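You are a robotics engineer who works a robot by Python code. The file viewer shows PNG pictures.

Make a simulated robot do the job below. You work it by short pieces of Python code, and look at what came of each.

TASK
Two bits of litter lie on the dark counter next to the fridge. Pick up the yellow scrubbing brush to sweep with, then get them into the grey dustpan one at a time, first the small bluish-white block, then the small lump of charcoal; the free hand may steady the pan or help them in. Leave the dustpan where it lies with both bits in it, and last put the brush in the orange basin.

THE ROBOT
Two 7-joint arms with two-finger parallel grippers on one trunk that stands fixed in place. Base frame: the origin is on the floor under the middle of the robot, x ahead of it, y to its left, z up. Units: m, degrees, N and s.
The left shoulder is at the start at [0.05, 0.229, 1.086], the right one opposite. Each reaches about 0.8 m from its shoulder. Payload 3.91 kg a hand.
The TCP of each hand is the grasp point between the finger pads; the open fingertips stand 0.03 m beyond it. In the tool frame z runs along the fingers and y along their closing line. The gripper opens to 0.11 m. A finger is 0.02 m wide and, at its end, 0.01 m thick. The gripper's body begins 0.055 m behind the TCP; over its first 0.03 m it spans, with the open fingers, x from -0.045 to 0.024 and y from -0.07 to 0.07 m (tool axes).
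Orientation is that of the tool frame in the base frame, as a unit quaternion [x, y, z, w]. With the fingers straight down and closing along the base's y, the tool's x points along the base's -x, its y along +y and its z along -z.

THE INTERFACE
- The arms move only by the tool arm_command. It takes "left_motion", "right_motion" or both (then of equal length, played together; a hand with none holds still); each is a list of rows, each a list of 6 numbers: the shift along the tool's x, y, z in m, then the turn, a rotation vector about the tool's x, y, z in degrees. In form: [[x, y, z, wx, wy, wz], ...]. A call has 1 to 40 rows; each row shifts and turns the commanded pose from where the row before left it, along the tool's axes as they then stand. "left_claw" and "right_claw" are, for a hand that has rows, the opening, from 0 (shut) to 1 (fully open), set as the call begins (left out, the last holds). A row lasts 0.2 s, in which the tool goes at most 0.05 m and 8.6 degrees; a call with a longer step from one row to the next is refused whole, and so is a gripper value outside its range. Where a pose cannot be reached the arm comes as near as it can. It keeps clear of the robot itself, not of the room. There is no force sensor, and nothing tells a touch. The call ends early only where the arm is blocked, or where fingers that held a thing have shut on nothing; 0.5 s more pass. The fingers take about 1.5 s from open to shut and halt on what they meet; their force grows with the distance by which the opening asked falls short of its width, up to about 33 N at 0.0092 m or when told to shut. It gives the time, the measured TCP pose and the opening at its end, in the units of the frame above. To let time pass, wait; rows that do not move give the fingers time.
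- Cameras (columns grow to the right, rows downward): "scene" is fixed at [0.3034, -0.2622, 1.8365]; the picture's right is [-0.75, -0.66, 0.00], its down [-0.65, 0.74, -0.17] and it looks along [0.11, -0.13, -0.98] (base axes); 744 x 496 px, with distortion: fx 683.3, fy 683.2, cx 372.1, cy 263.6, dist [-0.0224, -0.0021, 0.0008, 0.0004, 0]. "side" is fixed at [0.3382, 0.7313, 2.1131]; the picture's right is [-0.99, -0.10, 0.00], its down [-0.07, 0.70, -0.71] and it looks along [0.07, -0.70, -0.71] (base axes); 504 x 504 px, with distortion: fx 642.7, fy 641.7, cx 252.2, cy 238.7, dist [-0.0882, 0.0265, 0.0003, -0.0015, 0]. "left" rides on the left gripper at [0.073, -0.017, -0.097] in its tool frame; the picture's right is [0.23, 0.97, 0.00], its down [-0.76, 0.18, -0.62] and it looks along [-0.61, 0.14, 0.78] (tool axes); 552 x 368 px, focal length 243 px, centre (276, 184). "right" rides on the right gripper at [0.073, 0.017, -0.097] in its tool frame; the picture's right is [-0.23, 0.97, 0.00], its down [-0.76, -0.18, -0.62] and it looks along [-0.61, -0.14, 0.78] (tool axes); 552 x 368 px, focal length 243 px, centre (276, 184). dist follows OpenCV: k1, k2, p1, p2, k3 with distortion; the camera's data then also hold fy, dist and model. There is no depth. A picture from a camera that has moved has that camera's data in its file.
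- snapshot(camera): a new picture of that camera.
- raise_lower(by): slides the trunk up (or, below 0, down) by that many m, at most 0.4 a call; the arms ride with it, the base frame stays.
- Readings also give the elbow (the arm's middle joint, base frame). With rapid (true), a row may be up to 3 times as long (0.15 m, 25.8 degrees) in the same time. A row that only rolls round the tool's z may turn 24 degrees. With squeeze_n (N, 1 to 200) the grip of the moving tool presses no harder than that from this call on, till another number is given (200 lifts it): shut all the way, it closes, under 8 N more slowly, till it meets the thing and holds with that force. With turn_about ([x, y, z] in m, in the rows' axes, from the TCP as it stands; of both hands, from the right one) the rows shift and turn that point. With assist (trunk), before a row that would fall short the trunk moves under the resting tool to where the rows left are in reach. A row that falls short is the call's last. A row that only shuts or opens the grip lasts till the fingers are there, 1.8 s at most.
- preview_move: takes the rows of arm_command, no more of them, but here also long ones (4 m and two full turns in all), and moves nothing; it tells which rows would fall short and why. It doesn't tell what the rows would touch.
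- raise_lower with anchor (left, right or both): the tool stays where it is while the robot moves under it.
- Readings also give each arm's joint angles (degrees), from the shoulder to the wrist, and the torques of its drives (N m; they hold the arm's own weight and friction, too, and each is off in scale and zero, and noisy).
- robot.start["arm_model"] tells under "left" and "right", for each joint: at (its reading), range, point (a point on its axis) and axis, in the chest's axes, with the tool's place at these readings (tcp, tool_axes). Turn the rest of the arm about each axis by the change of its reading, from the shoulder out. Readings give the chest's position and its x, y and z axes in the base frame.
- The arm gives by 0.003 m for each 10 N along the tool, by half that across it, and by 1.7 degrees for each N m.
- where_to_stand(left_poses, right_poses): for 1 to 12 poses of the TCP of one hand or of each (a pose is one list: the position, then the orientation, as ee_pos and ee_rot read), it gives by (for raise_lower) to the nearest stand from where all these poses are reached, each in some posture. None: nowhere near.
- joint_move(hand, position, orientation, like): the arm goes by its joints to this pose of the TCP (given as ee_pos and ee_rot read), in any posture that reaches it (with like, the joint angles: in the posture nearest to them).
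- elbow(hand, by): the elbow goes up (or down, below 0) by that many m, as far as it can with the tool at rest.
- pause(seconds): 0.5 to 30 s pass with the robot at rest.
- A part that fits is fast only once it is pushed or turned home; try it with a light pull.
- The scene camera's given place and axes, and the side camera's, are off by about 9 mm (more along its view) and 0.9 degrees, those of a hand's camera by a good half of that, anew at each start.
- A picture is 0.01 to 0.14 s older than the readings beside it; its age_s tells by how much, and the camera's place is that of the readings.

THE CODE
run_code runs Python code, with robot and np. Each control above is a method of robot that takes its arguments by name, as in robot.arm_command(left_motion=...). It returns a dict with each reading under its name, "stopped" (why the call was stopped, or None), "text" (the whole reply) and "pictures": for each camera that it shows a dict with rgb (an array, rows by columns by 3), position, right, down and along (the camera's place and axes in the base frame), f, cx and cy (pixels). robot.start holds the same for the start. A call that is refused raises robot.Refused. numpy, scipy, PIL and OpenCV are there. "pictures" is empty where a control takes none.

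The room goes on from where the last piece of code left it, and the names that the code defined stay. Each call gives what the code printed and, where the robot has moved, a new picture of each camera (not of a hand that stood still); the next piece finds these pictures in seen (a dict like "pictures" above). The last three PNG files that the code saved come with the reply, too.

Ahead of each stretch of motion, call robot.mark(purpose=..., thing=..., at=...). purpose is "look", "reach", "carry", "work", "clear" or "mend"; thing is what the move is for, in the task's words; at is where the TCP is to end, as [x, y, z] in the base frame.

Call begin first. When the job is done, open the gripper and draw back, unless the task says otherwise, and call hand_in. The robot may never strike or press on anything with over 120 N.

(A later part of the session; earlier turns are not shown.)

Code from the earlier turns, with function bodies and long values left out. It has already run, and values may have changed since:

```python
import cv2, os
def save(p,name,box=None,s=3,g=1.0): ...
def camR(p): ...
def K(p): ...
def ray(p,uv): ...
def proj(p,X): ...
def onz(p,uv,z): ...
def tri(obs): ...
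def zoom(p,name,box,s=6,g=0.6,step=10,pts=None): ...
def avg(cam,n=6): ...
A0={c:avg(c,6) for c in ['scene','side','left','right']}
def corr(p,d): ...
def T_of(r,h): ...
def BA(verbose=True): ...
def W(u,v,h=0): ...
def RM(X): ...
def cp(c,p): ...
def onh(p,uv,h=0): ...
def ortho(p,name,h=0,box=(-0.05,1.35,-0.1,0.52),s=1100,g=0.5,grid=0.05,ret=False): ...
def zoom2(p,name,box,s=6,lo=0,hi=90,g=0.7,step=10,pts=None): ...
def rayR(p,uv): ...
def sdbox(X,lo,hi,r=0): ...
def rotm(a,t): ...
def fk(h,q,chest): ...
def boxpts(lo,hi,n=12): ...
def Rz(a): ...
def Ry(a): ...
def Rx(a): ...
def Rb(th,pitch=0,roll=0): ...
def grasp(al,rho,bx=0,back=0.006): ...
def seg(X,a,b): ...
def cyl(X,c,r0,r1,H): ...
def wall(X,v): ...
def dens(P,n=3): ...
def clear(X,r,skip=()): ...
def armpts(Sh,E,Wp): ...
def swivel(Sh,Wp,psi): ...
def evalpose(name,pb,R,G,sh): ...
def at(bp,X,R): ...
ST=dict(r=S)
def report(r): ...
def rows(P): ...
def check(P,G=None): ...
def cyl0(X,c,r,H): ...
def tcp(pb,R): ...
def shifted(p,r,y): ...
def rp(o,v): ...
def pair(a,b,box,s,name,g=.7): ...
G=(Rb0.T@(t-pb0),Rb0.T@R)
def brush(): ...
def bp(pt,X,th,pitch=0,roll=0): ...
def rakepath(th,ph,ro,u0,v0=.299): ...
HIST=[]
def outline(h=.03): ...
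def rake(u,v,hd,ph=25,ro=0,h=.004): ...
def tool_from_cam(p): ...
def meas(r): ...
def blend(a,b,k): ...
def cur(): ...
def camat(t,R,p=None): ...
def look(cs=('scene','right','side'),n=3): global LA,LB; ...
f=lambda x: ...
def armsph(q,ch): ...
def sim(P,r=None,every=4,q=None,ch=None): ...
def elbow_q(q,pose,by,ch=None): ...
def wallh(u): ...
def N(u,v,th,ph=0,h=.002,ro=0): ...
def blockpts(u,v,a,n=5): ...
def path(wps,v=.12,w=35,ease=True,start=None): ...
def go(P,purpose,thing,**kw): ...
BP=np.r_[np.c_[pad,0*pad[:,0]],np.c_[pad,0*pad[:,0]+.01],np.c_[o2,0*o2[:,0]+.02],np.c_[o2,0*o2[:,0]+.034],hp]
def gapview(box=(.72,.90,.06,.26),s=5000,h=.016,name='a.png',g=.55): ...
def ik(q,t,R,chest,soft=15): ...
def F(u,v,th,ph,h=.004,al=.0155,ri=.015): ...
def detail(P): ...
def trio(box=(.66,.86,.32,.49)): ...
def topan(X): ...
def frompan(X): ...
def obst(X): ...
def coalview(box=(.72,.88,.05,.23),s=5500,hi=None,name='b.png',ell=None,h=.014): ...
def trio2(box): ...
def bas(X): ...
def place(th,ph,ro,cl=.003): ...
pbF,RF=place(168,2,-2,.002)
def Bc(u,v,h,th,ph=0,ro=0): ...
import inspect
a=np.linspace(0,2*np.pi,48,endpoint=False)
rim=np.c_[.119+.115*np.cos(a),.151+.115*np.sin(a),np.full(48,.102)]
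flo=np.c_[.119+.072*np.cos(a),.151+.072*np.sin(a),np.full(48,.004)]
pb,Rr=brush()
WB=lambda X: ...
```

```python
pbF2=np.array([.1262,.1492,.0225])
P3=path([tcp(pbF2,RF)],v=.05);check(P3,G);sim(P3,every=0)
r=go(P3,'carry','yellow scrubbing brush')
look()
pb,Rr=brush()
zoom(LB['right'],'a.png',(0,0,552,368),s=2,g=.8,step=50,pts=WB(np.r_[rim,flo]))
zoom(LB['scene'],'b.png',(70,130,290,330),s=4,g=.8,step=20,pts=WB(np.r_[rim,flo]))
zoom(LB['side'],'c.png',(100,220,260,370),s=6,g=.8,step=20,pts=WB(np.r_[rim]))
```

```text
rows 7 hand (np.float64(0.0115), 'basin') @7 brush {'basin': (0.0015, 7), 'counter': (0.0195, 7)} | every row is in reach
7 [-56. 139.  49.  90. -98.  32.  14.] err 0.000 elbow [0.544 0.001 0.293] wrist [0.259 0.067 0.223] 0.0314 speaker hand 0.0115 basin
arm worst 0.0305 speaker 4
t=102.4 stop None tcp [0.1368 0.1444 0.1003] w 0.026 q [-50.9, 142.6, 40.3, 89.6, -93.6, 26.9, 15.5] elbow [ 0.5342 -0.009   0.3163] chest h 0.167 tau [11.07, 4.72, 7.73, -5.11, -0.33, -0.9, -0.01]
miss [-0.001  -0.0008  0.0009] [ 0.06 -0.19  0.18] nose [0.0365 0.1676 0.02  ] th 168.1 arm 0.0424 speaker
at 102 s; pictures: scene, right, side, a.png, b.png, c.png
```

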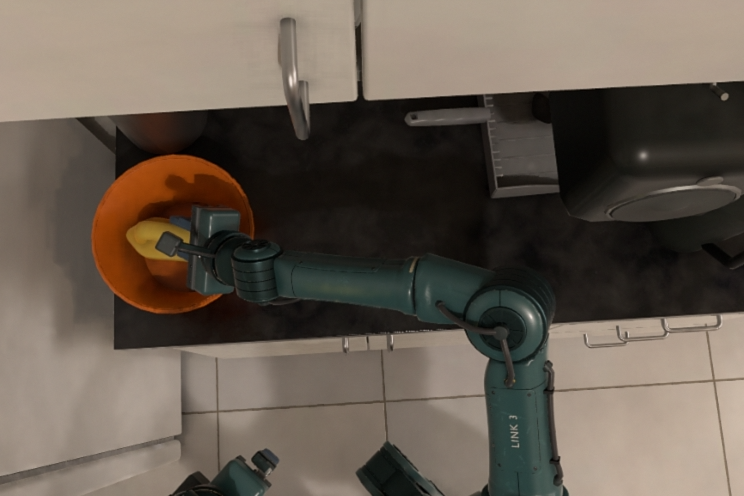

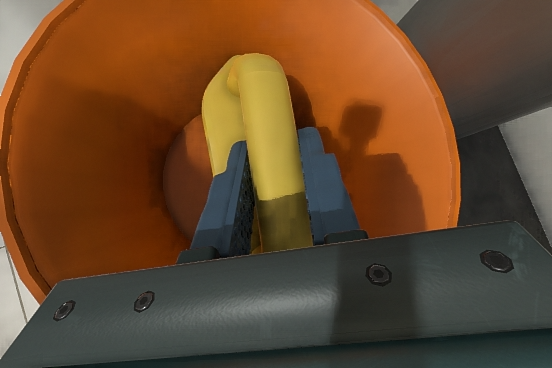

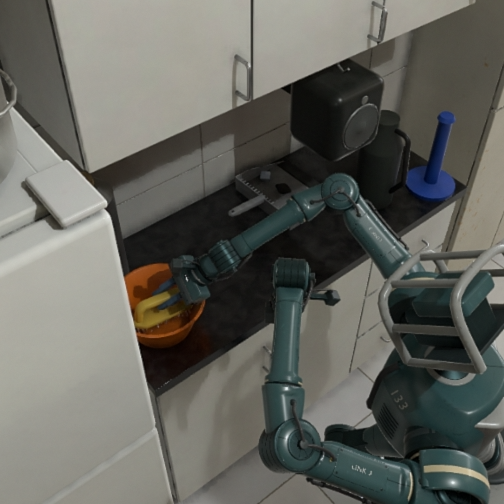

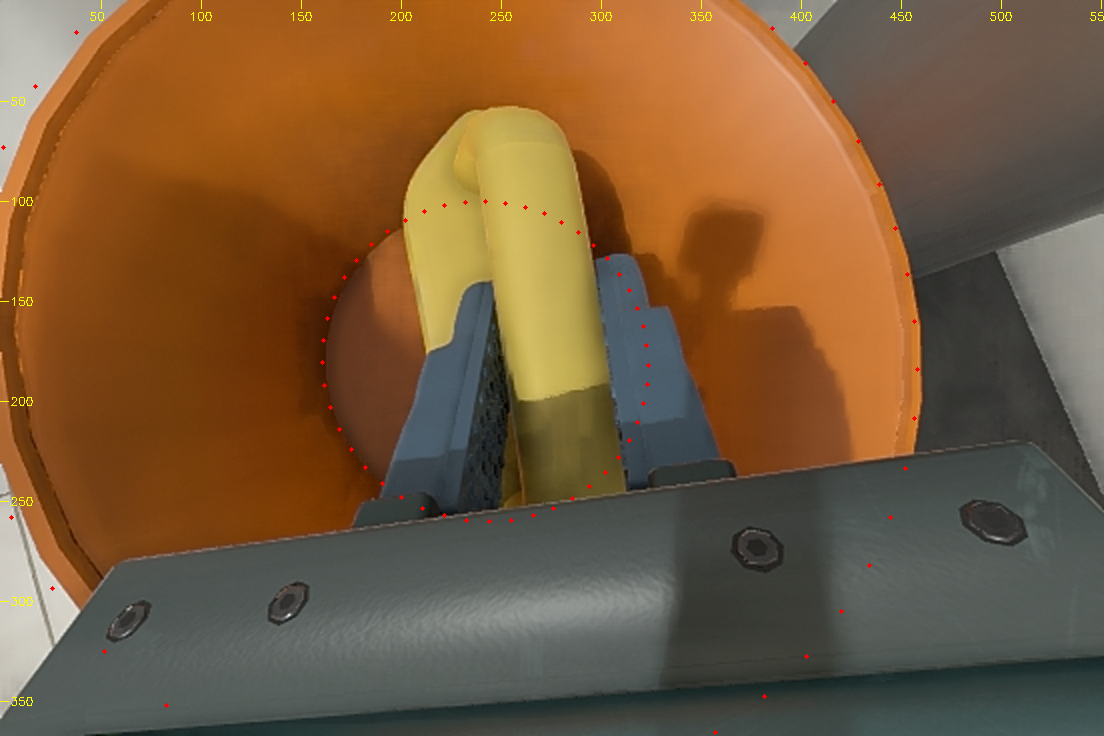

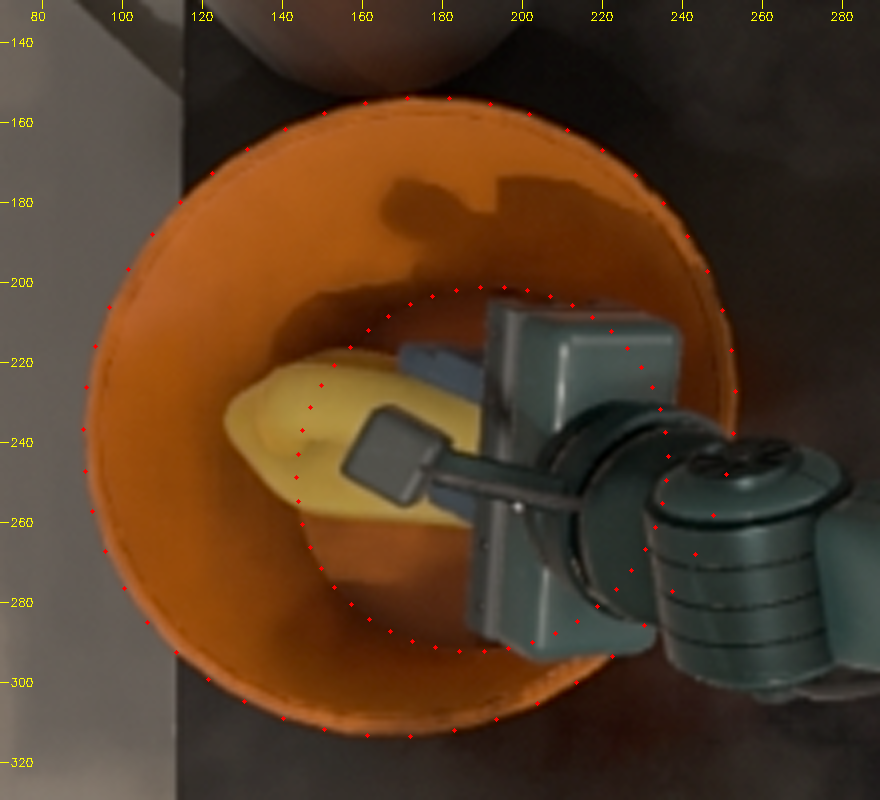

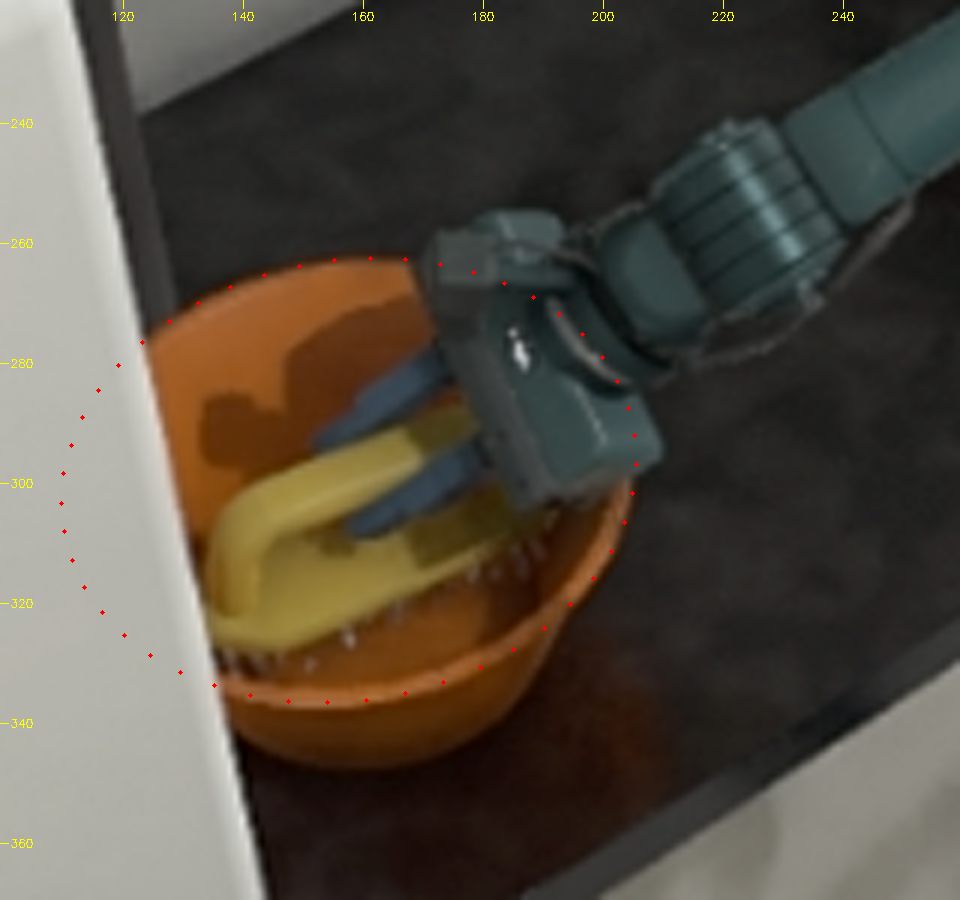

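```python
A,B=HIST[-2][1],HIST[-1][1]
def shift(a,b,box,ch=1):
    f=lambda p:p['rgb'][box[1]:box[3],box[0]:box[2]].astype(np.float32)
    x,y=f(a),f(b)
    g=lambda z:(z[...,1]/(z[...,0]+1)) if ch==1 else (z[...,0]-z[...,2])/255
    M=np.eye(2,3,dtype=np.float32)
    cc,M=cv2.findTransformECC(g(x),g(y),M,cv2.MOTION_TRANSLATION,(3,200,1e-6),None,1)
    return cc,M[:,2]
print('brush in hand',shift(A['right'],B['right'],(205,40,285,100)))
print('basin left rim',shift(A['scene'],B['scene'],(85,260,150,320),0),'top',shift(A['scene'],B['scene'],(95,150,160,190),0))
print(HIST[-2][0]['right_joint torques'] if 'right_joint torques' in HIST[-2][0] else [k for k in HIST[-2][0]])
```

```text
brush in hand (0.9721815722103342, array([-0.3029,  0.2988], dtype=float32))
basin left rim (0.9971153876666836, array([-0.4396, -0.0434], dtype=float32)) top (0.9942652690328027, array([-0.1109, -0.0163], dtype=float32))
[11.29, 5.09, 7.39, -4.63, -0.39, -1.11, 0.04]
at 102 s; pictures: none, as the robot has not moved
```

```python
t0,R0=ST['cmd']
d=-R0[:,2]+.5*R0[:,0];d/=np.linalg.norm(d)
P4=path([(t0+.06*d,R0),(t0+.06*d+np.array([.035,-.045,.07]),R0)],v=[.09,.14]);check(P4);sim(P4,every=3)
r=go([ST['cmd'],ST['cmd']],'clear','yellow scrubbing brush',right_claw=.45)
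look()
zoom(LB['right'],'a.png',(0,0,552,368),s=2,g=.8,step=50)
zoom(LB['scene'],'b.png',(70,130,290,330),s=4,g=.8,step=20,pts=WB(np.r_[rim]))
zoom(LB['side'],'c.png',(100,220,260,370),s=6,g=.8,step=20,pts=WB(np.r_[rim]))
```

```text
rows 9 hand (np.float64(0.0117), 'basin') @0 | every row is in reach
0 [-53. 140.  45.  90. -96.  30.  15.] err 0.000 elbow [ 0.54  -0.004  0.304] wrist [0.259 0.067 0.224] 0.035 speaker hand 0.0117 basin
3 [-53. 137.  51.  92. -96.  37.  13.] err 0.000 elbow [ 0.556 -0.003  0.301] wrist [0.265 0.054 0.251] 0.0267 speaker hand 0.0326 basin
6 [-47. 134.  56.  98. -94.  45.  13.] err 0.000 elbow [ 0.582 -0.01   0.312] wrist [0.284 0.026 0.302] 0.0234 speaker hand 0.0641 basin
9 [-40. 131.  58. 103. -90.  52.  12.] err 0.000 elbow [ 0.607 -0.021  0.325] wrist [ 0.308 -0.004  0.346] 0.0317 speaker hand 0.0889 basin
arm worst 0.023 speaker 5
t=103.1 stop None tcp [0.137  0.1448 0.101 ] w 0.0495 q [-50.8, 142.6, 40.4, 89.5, -93.3, 27.0, 15.2] elbow [ 0.5342 -0.009   0.3163] chest h 0.167 tau [10.96, 3.52, 6.75, -4.25, -0.41, -0.82, 0.04]
miss [-0.0003  0.0003  0.0015] [ 0.04 -0.13  0.13] nose [0.0366 0.1681 0.0207] th 168.1 arm 0.0424 speaker
at 103 s; pictures: scene, right, side, a.png, b.png, c.png
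```

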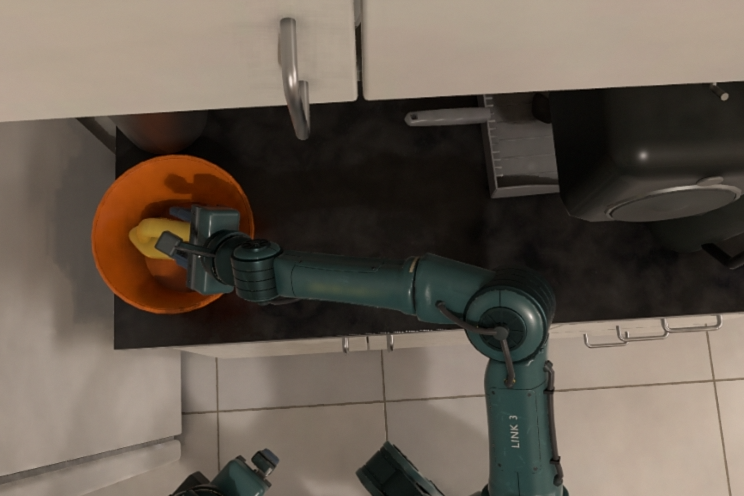

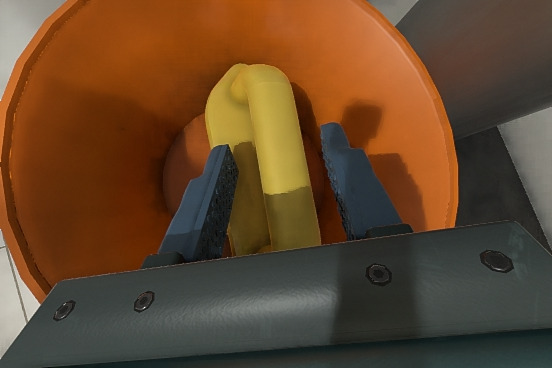

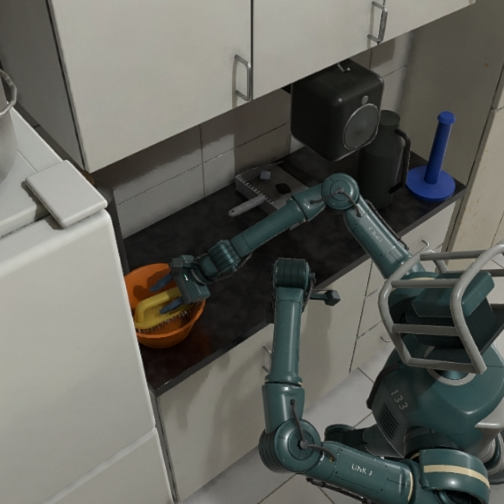

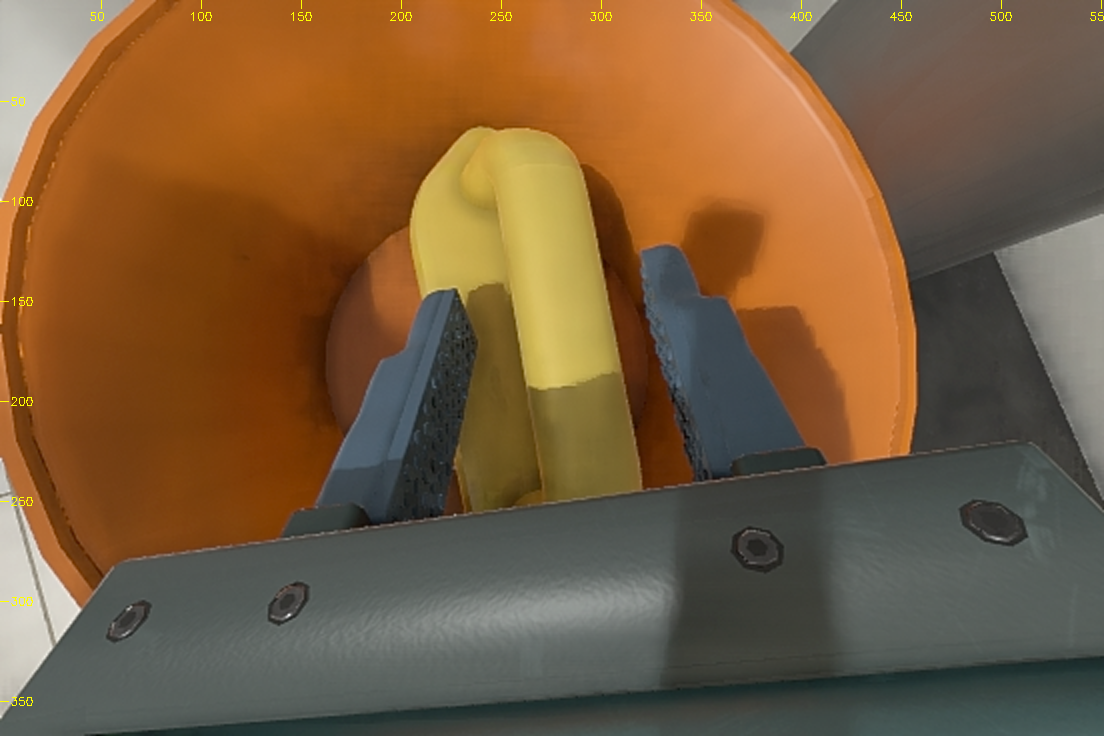

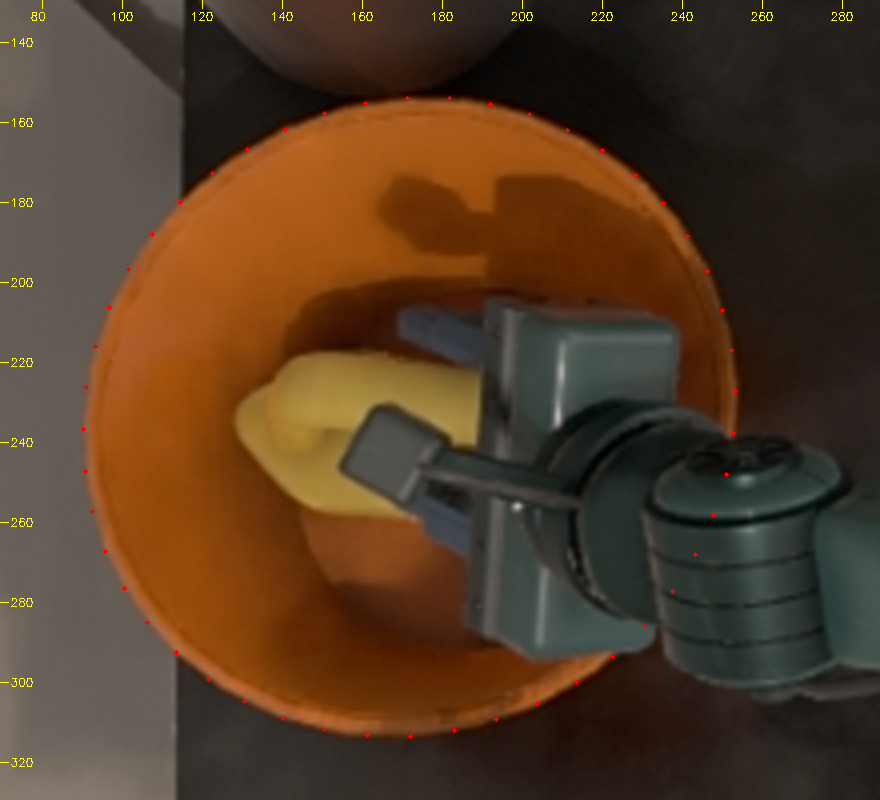

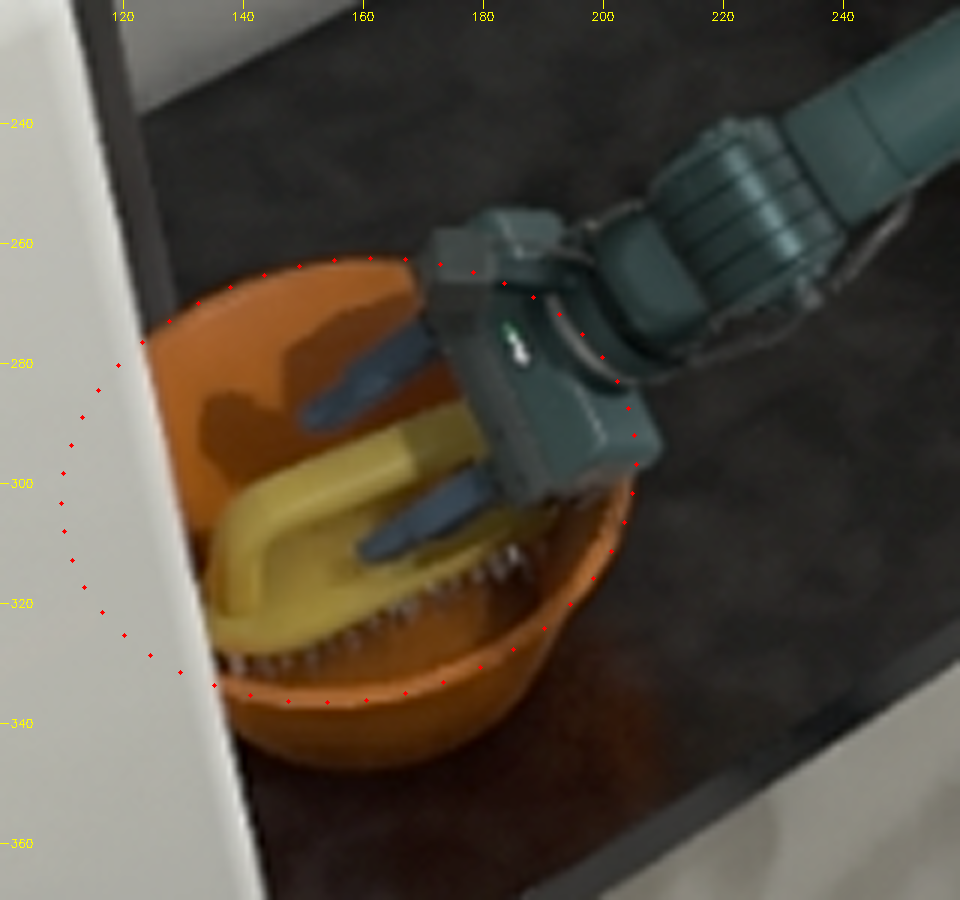

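```python
t0,R0=ST['cmd']
for a_,e_ in [(.5,[.035,-.045,.07]),(.8,[.0,-.055,.07]),(.8,[-.005,-.07,.08]),(.9,[.0,-.05,.09])]:
    d=-R0[:,2]+a_*R0[:,0];d/=np.linalg.norm(d);print(a_,d,e_)
    P4=path([(t0+.06*d,R0),(t0+.06*d+np.array(e_),R0)],v=[.09,.14]);check(P4);sim(P4,every=0);print(P4[-1][0])
print([k for k in ST['r']]); print(RM(ST['r']['left_ee_pos']) if 'left_ee_pos' in ST['r'] else '')
```

```text
0.5 [ 0.2387 -0.427   0.8722] [0.035, -0.045, 0.07]
rows 9 hand (np.float64(0.0121), 'basin') @0 | every row is in reach
9 [-40. 131.  58. 103. -90.  52.  12.] err 0.000 elbow [ 0.607 -0.021  0.325] wrist [ 0.308 -0.004  0.346] 0.0318 speaker hand 0.0893 basin
arm worst 0.023 speaker 5
[0.1864 0.0741 0.2229]
0.8 [ 0.0335 -0.4038  0.9142] [0.0, -0.055, 0.07]
rows 9 hand (np.float64(0.0121), 'basin') @0 | every row is in reach
9 [-48. 138.  66.  96. -93.  54.  15.] err 0.000 elbow [ 0.56  -0.014  0.322] wrist [ 0.261 -0.013  0.349] 0.0351 speaker hand 0.0926 basin
arm worst 0.0282 speaker 4
[0.1391 0.0655 0.2254]
0.8 [ 0.0335 -0.4038  0.9142] [-0.005, -0.07, 0.08]
rows 10 hand (np.float64(0.0121), 'basin') @0 | every row is in reach
10 [-48. 139.  69.  96. -93.  57.  16.] err 0.000 elbow [ 0.554 -0.016  0.325] wrist [ 0.256 -0.028  0.359] 0.0397 speaker hand 0.1008 basin
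arm worst 0.0281 speaker 5
[0.1341 0.0505 0.2354]
0.9 [-0.0236 -0.3942  0.9187] [0.0, -0.05, 0.09]
rows 10 hand (np.float64(0.0121), 'basin') @0 | every row is in reach
10 [-49. 139.  69.  92. -91.  57.  11.] err 0.000 elbow [ 0.554 -0.015  0.323] wrist [ 0.257 -0.007  0.369] 0.0389 speaker hand 0.1136 basin
arm worst 0.0297 speaker 5
[0.1356 0.0711 0.2457]
['stopped', 'text', 'clock', 'left_ee_pos', 'left_ee_rot', 'left_gripper_width', 'left_joint angles', 'left_joint torques', 'left_elbow', 'right_ee_pos', 'right_ee_rot', 'right_gripper_width', 'right_joint angles', 'right_joint torques', 'right_elbow', "right joints allow a turn about the tool's z of", 'trunk travel left (down, up)', 'chest position', 'chest axes', 'pictures']
[ 0.2187 -0.1963  0.2312]
at 103 s; pictures: scene, side
```

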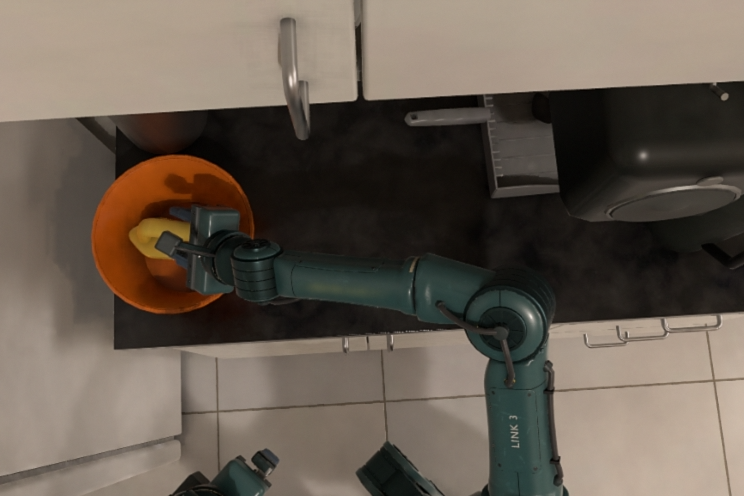

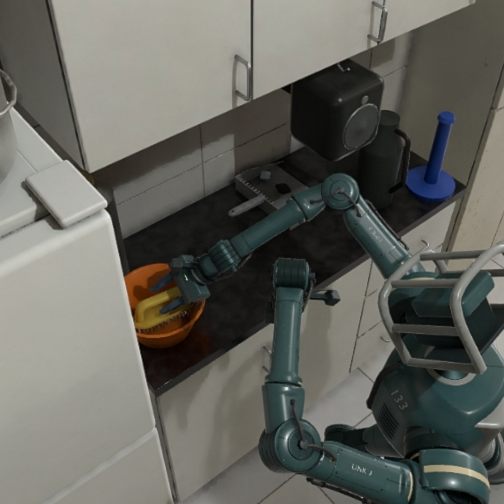

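```python
d=-R0[:,2]+.8*R0[:,0];d/=np.linalg.norm(d)
P4=path([(t0+.06*d,R0),(t0+.06*d+np.array([.012,-.058,.09]),R0)],v=[.11,.14]);check(P4);sim(P4,every=0)
r=go(P4,'clear','yellow scrubbing brush',right_claw=1.0)
look(n=5)
zoom(LB['right'],'a.png',(0,0,552,368),s=2,g=.8,step=50)
pair(A0['side'],LA['side'],(215,140,345,240),6,'b.png')
pair(A0['scene'],LA['scene'],(0,0,744,400),1,'c.png')
```

```text
rows 9 hand (np.float64(0.0121), 'basin') @0 | every row is in reach
9 [-46. 137.  67.  96. -90.  57.  13.] err 0.000 elbow [ 0.571 -0.018  0.328] wrist [ 0.273 -0.016  0.369] 0.0343 speaker hand 0.1117 basin
arm worst 0.0284 speaker 4
t=105.3 stop None tcp [0.151  0.0629 0.2456] w 0.1101 q [-37.4, 140.2, 54.7, 96.0, -83.7, 49.3, 12.4] elbow [ 0.572  -0.0354  0.3576] chest h 0.167 tau [9.12, 3.78, 6.69, -5.01, -0.62, -0.9, -0.01]
miss [-0.0001  0.0007  0.0003] [ 0.07 -0.04 -0.05] nose [0.0507 0.0862 0.1653] th 168.0 arm 0.0509 speaker
at 105 s; pictures: scene, right, side, a.png, b.png, c.png
```

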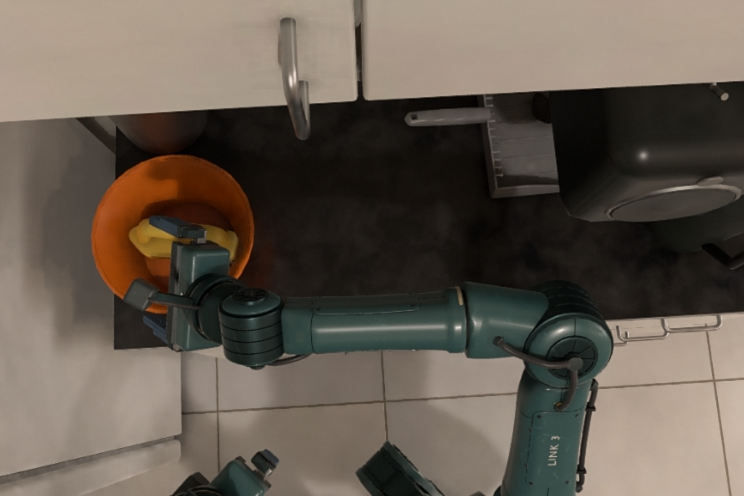

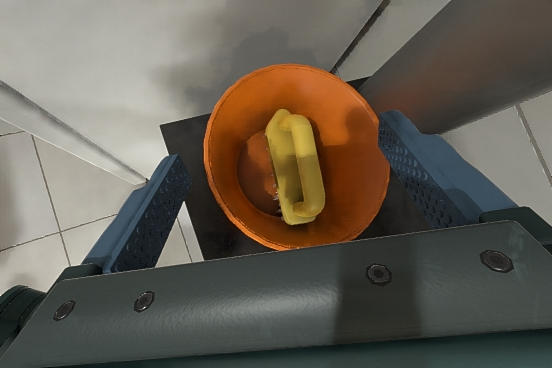

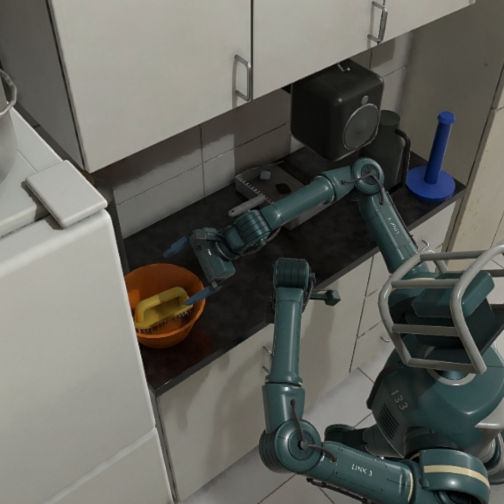

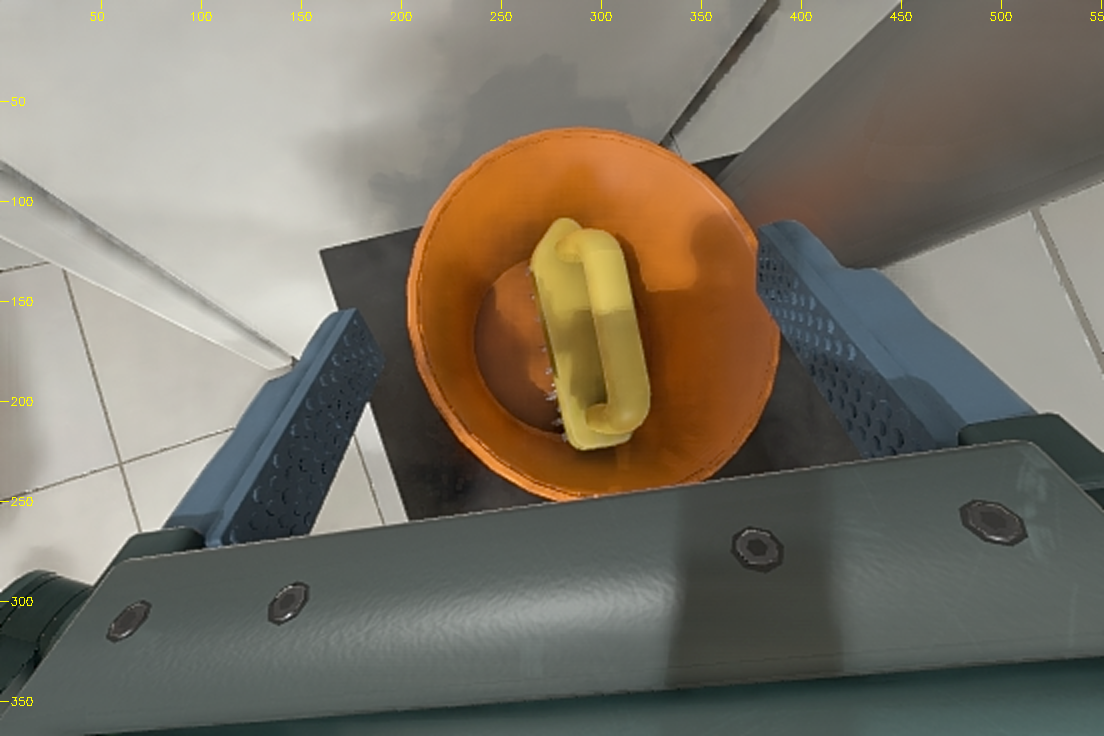

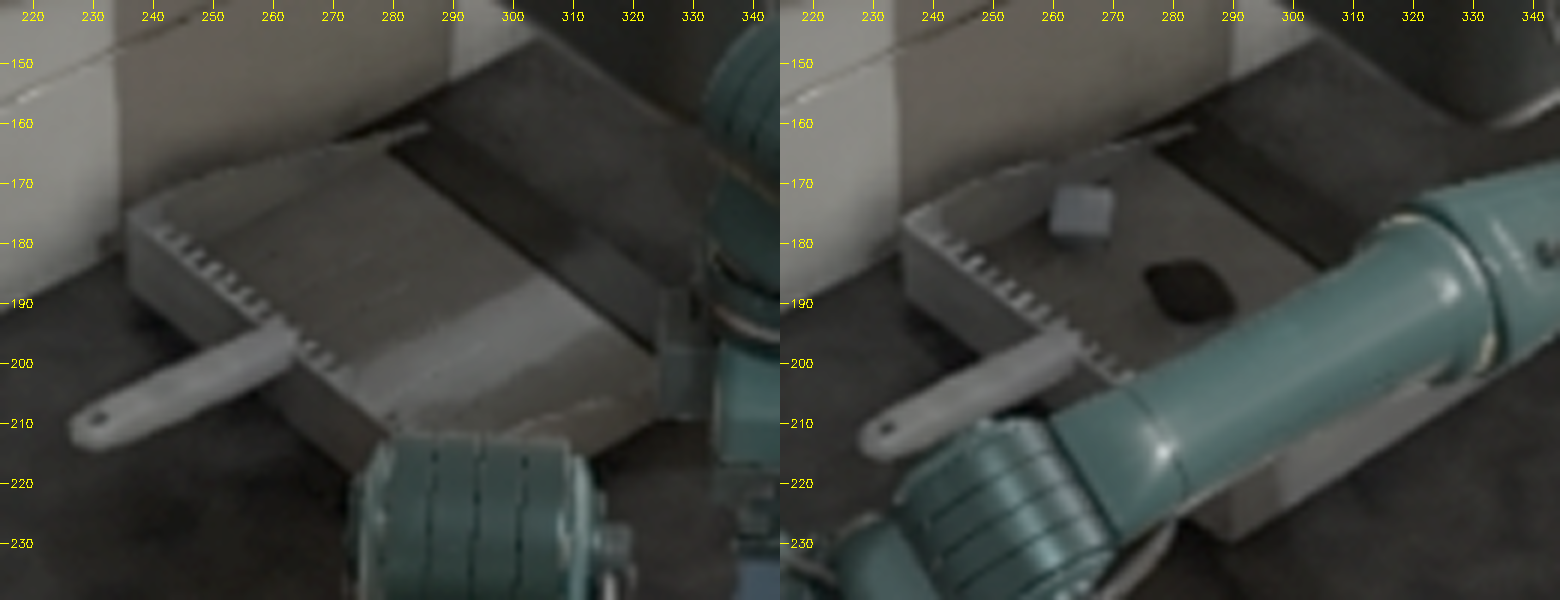

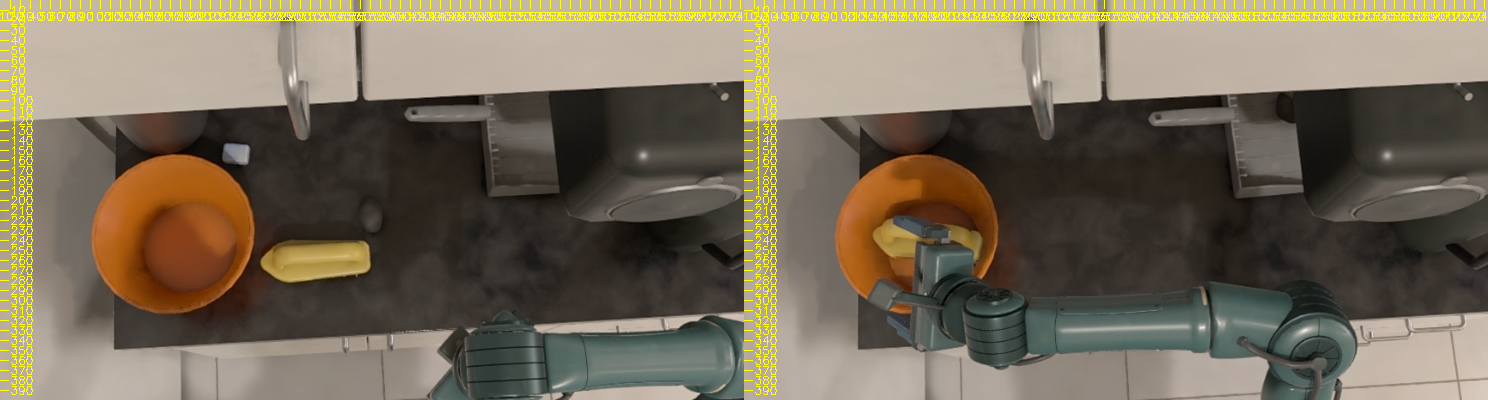

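Request:
hand_in()

```text
Handed in.
```

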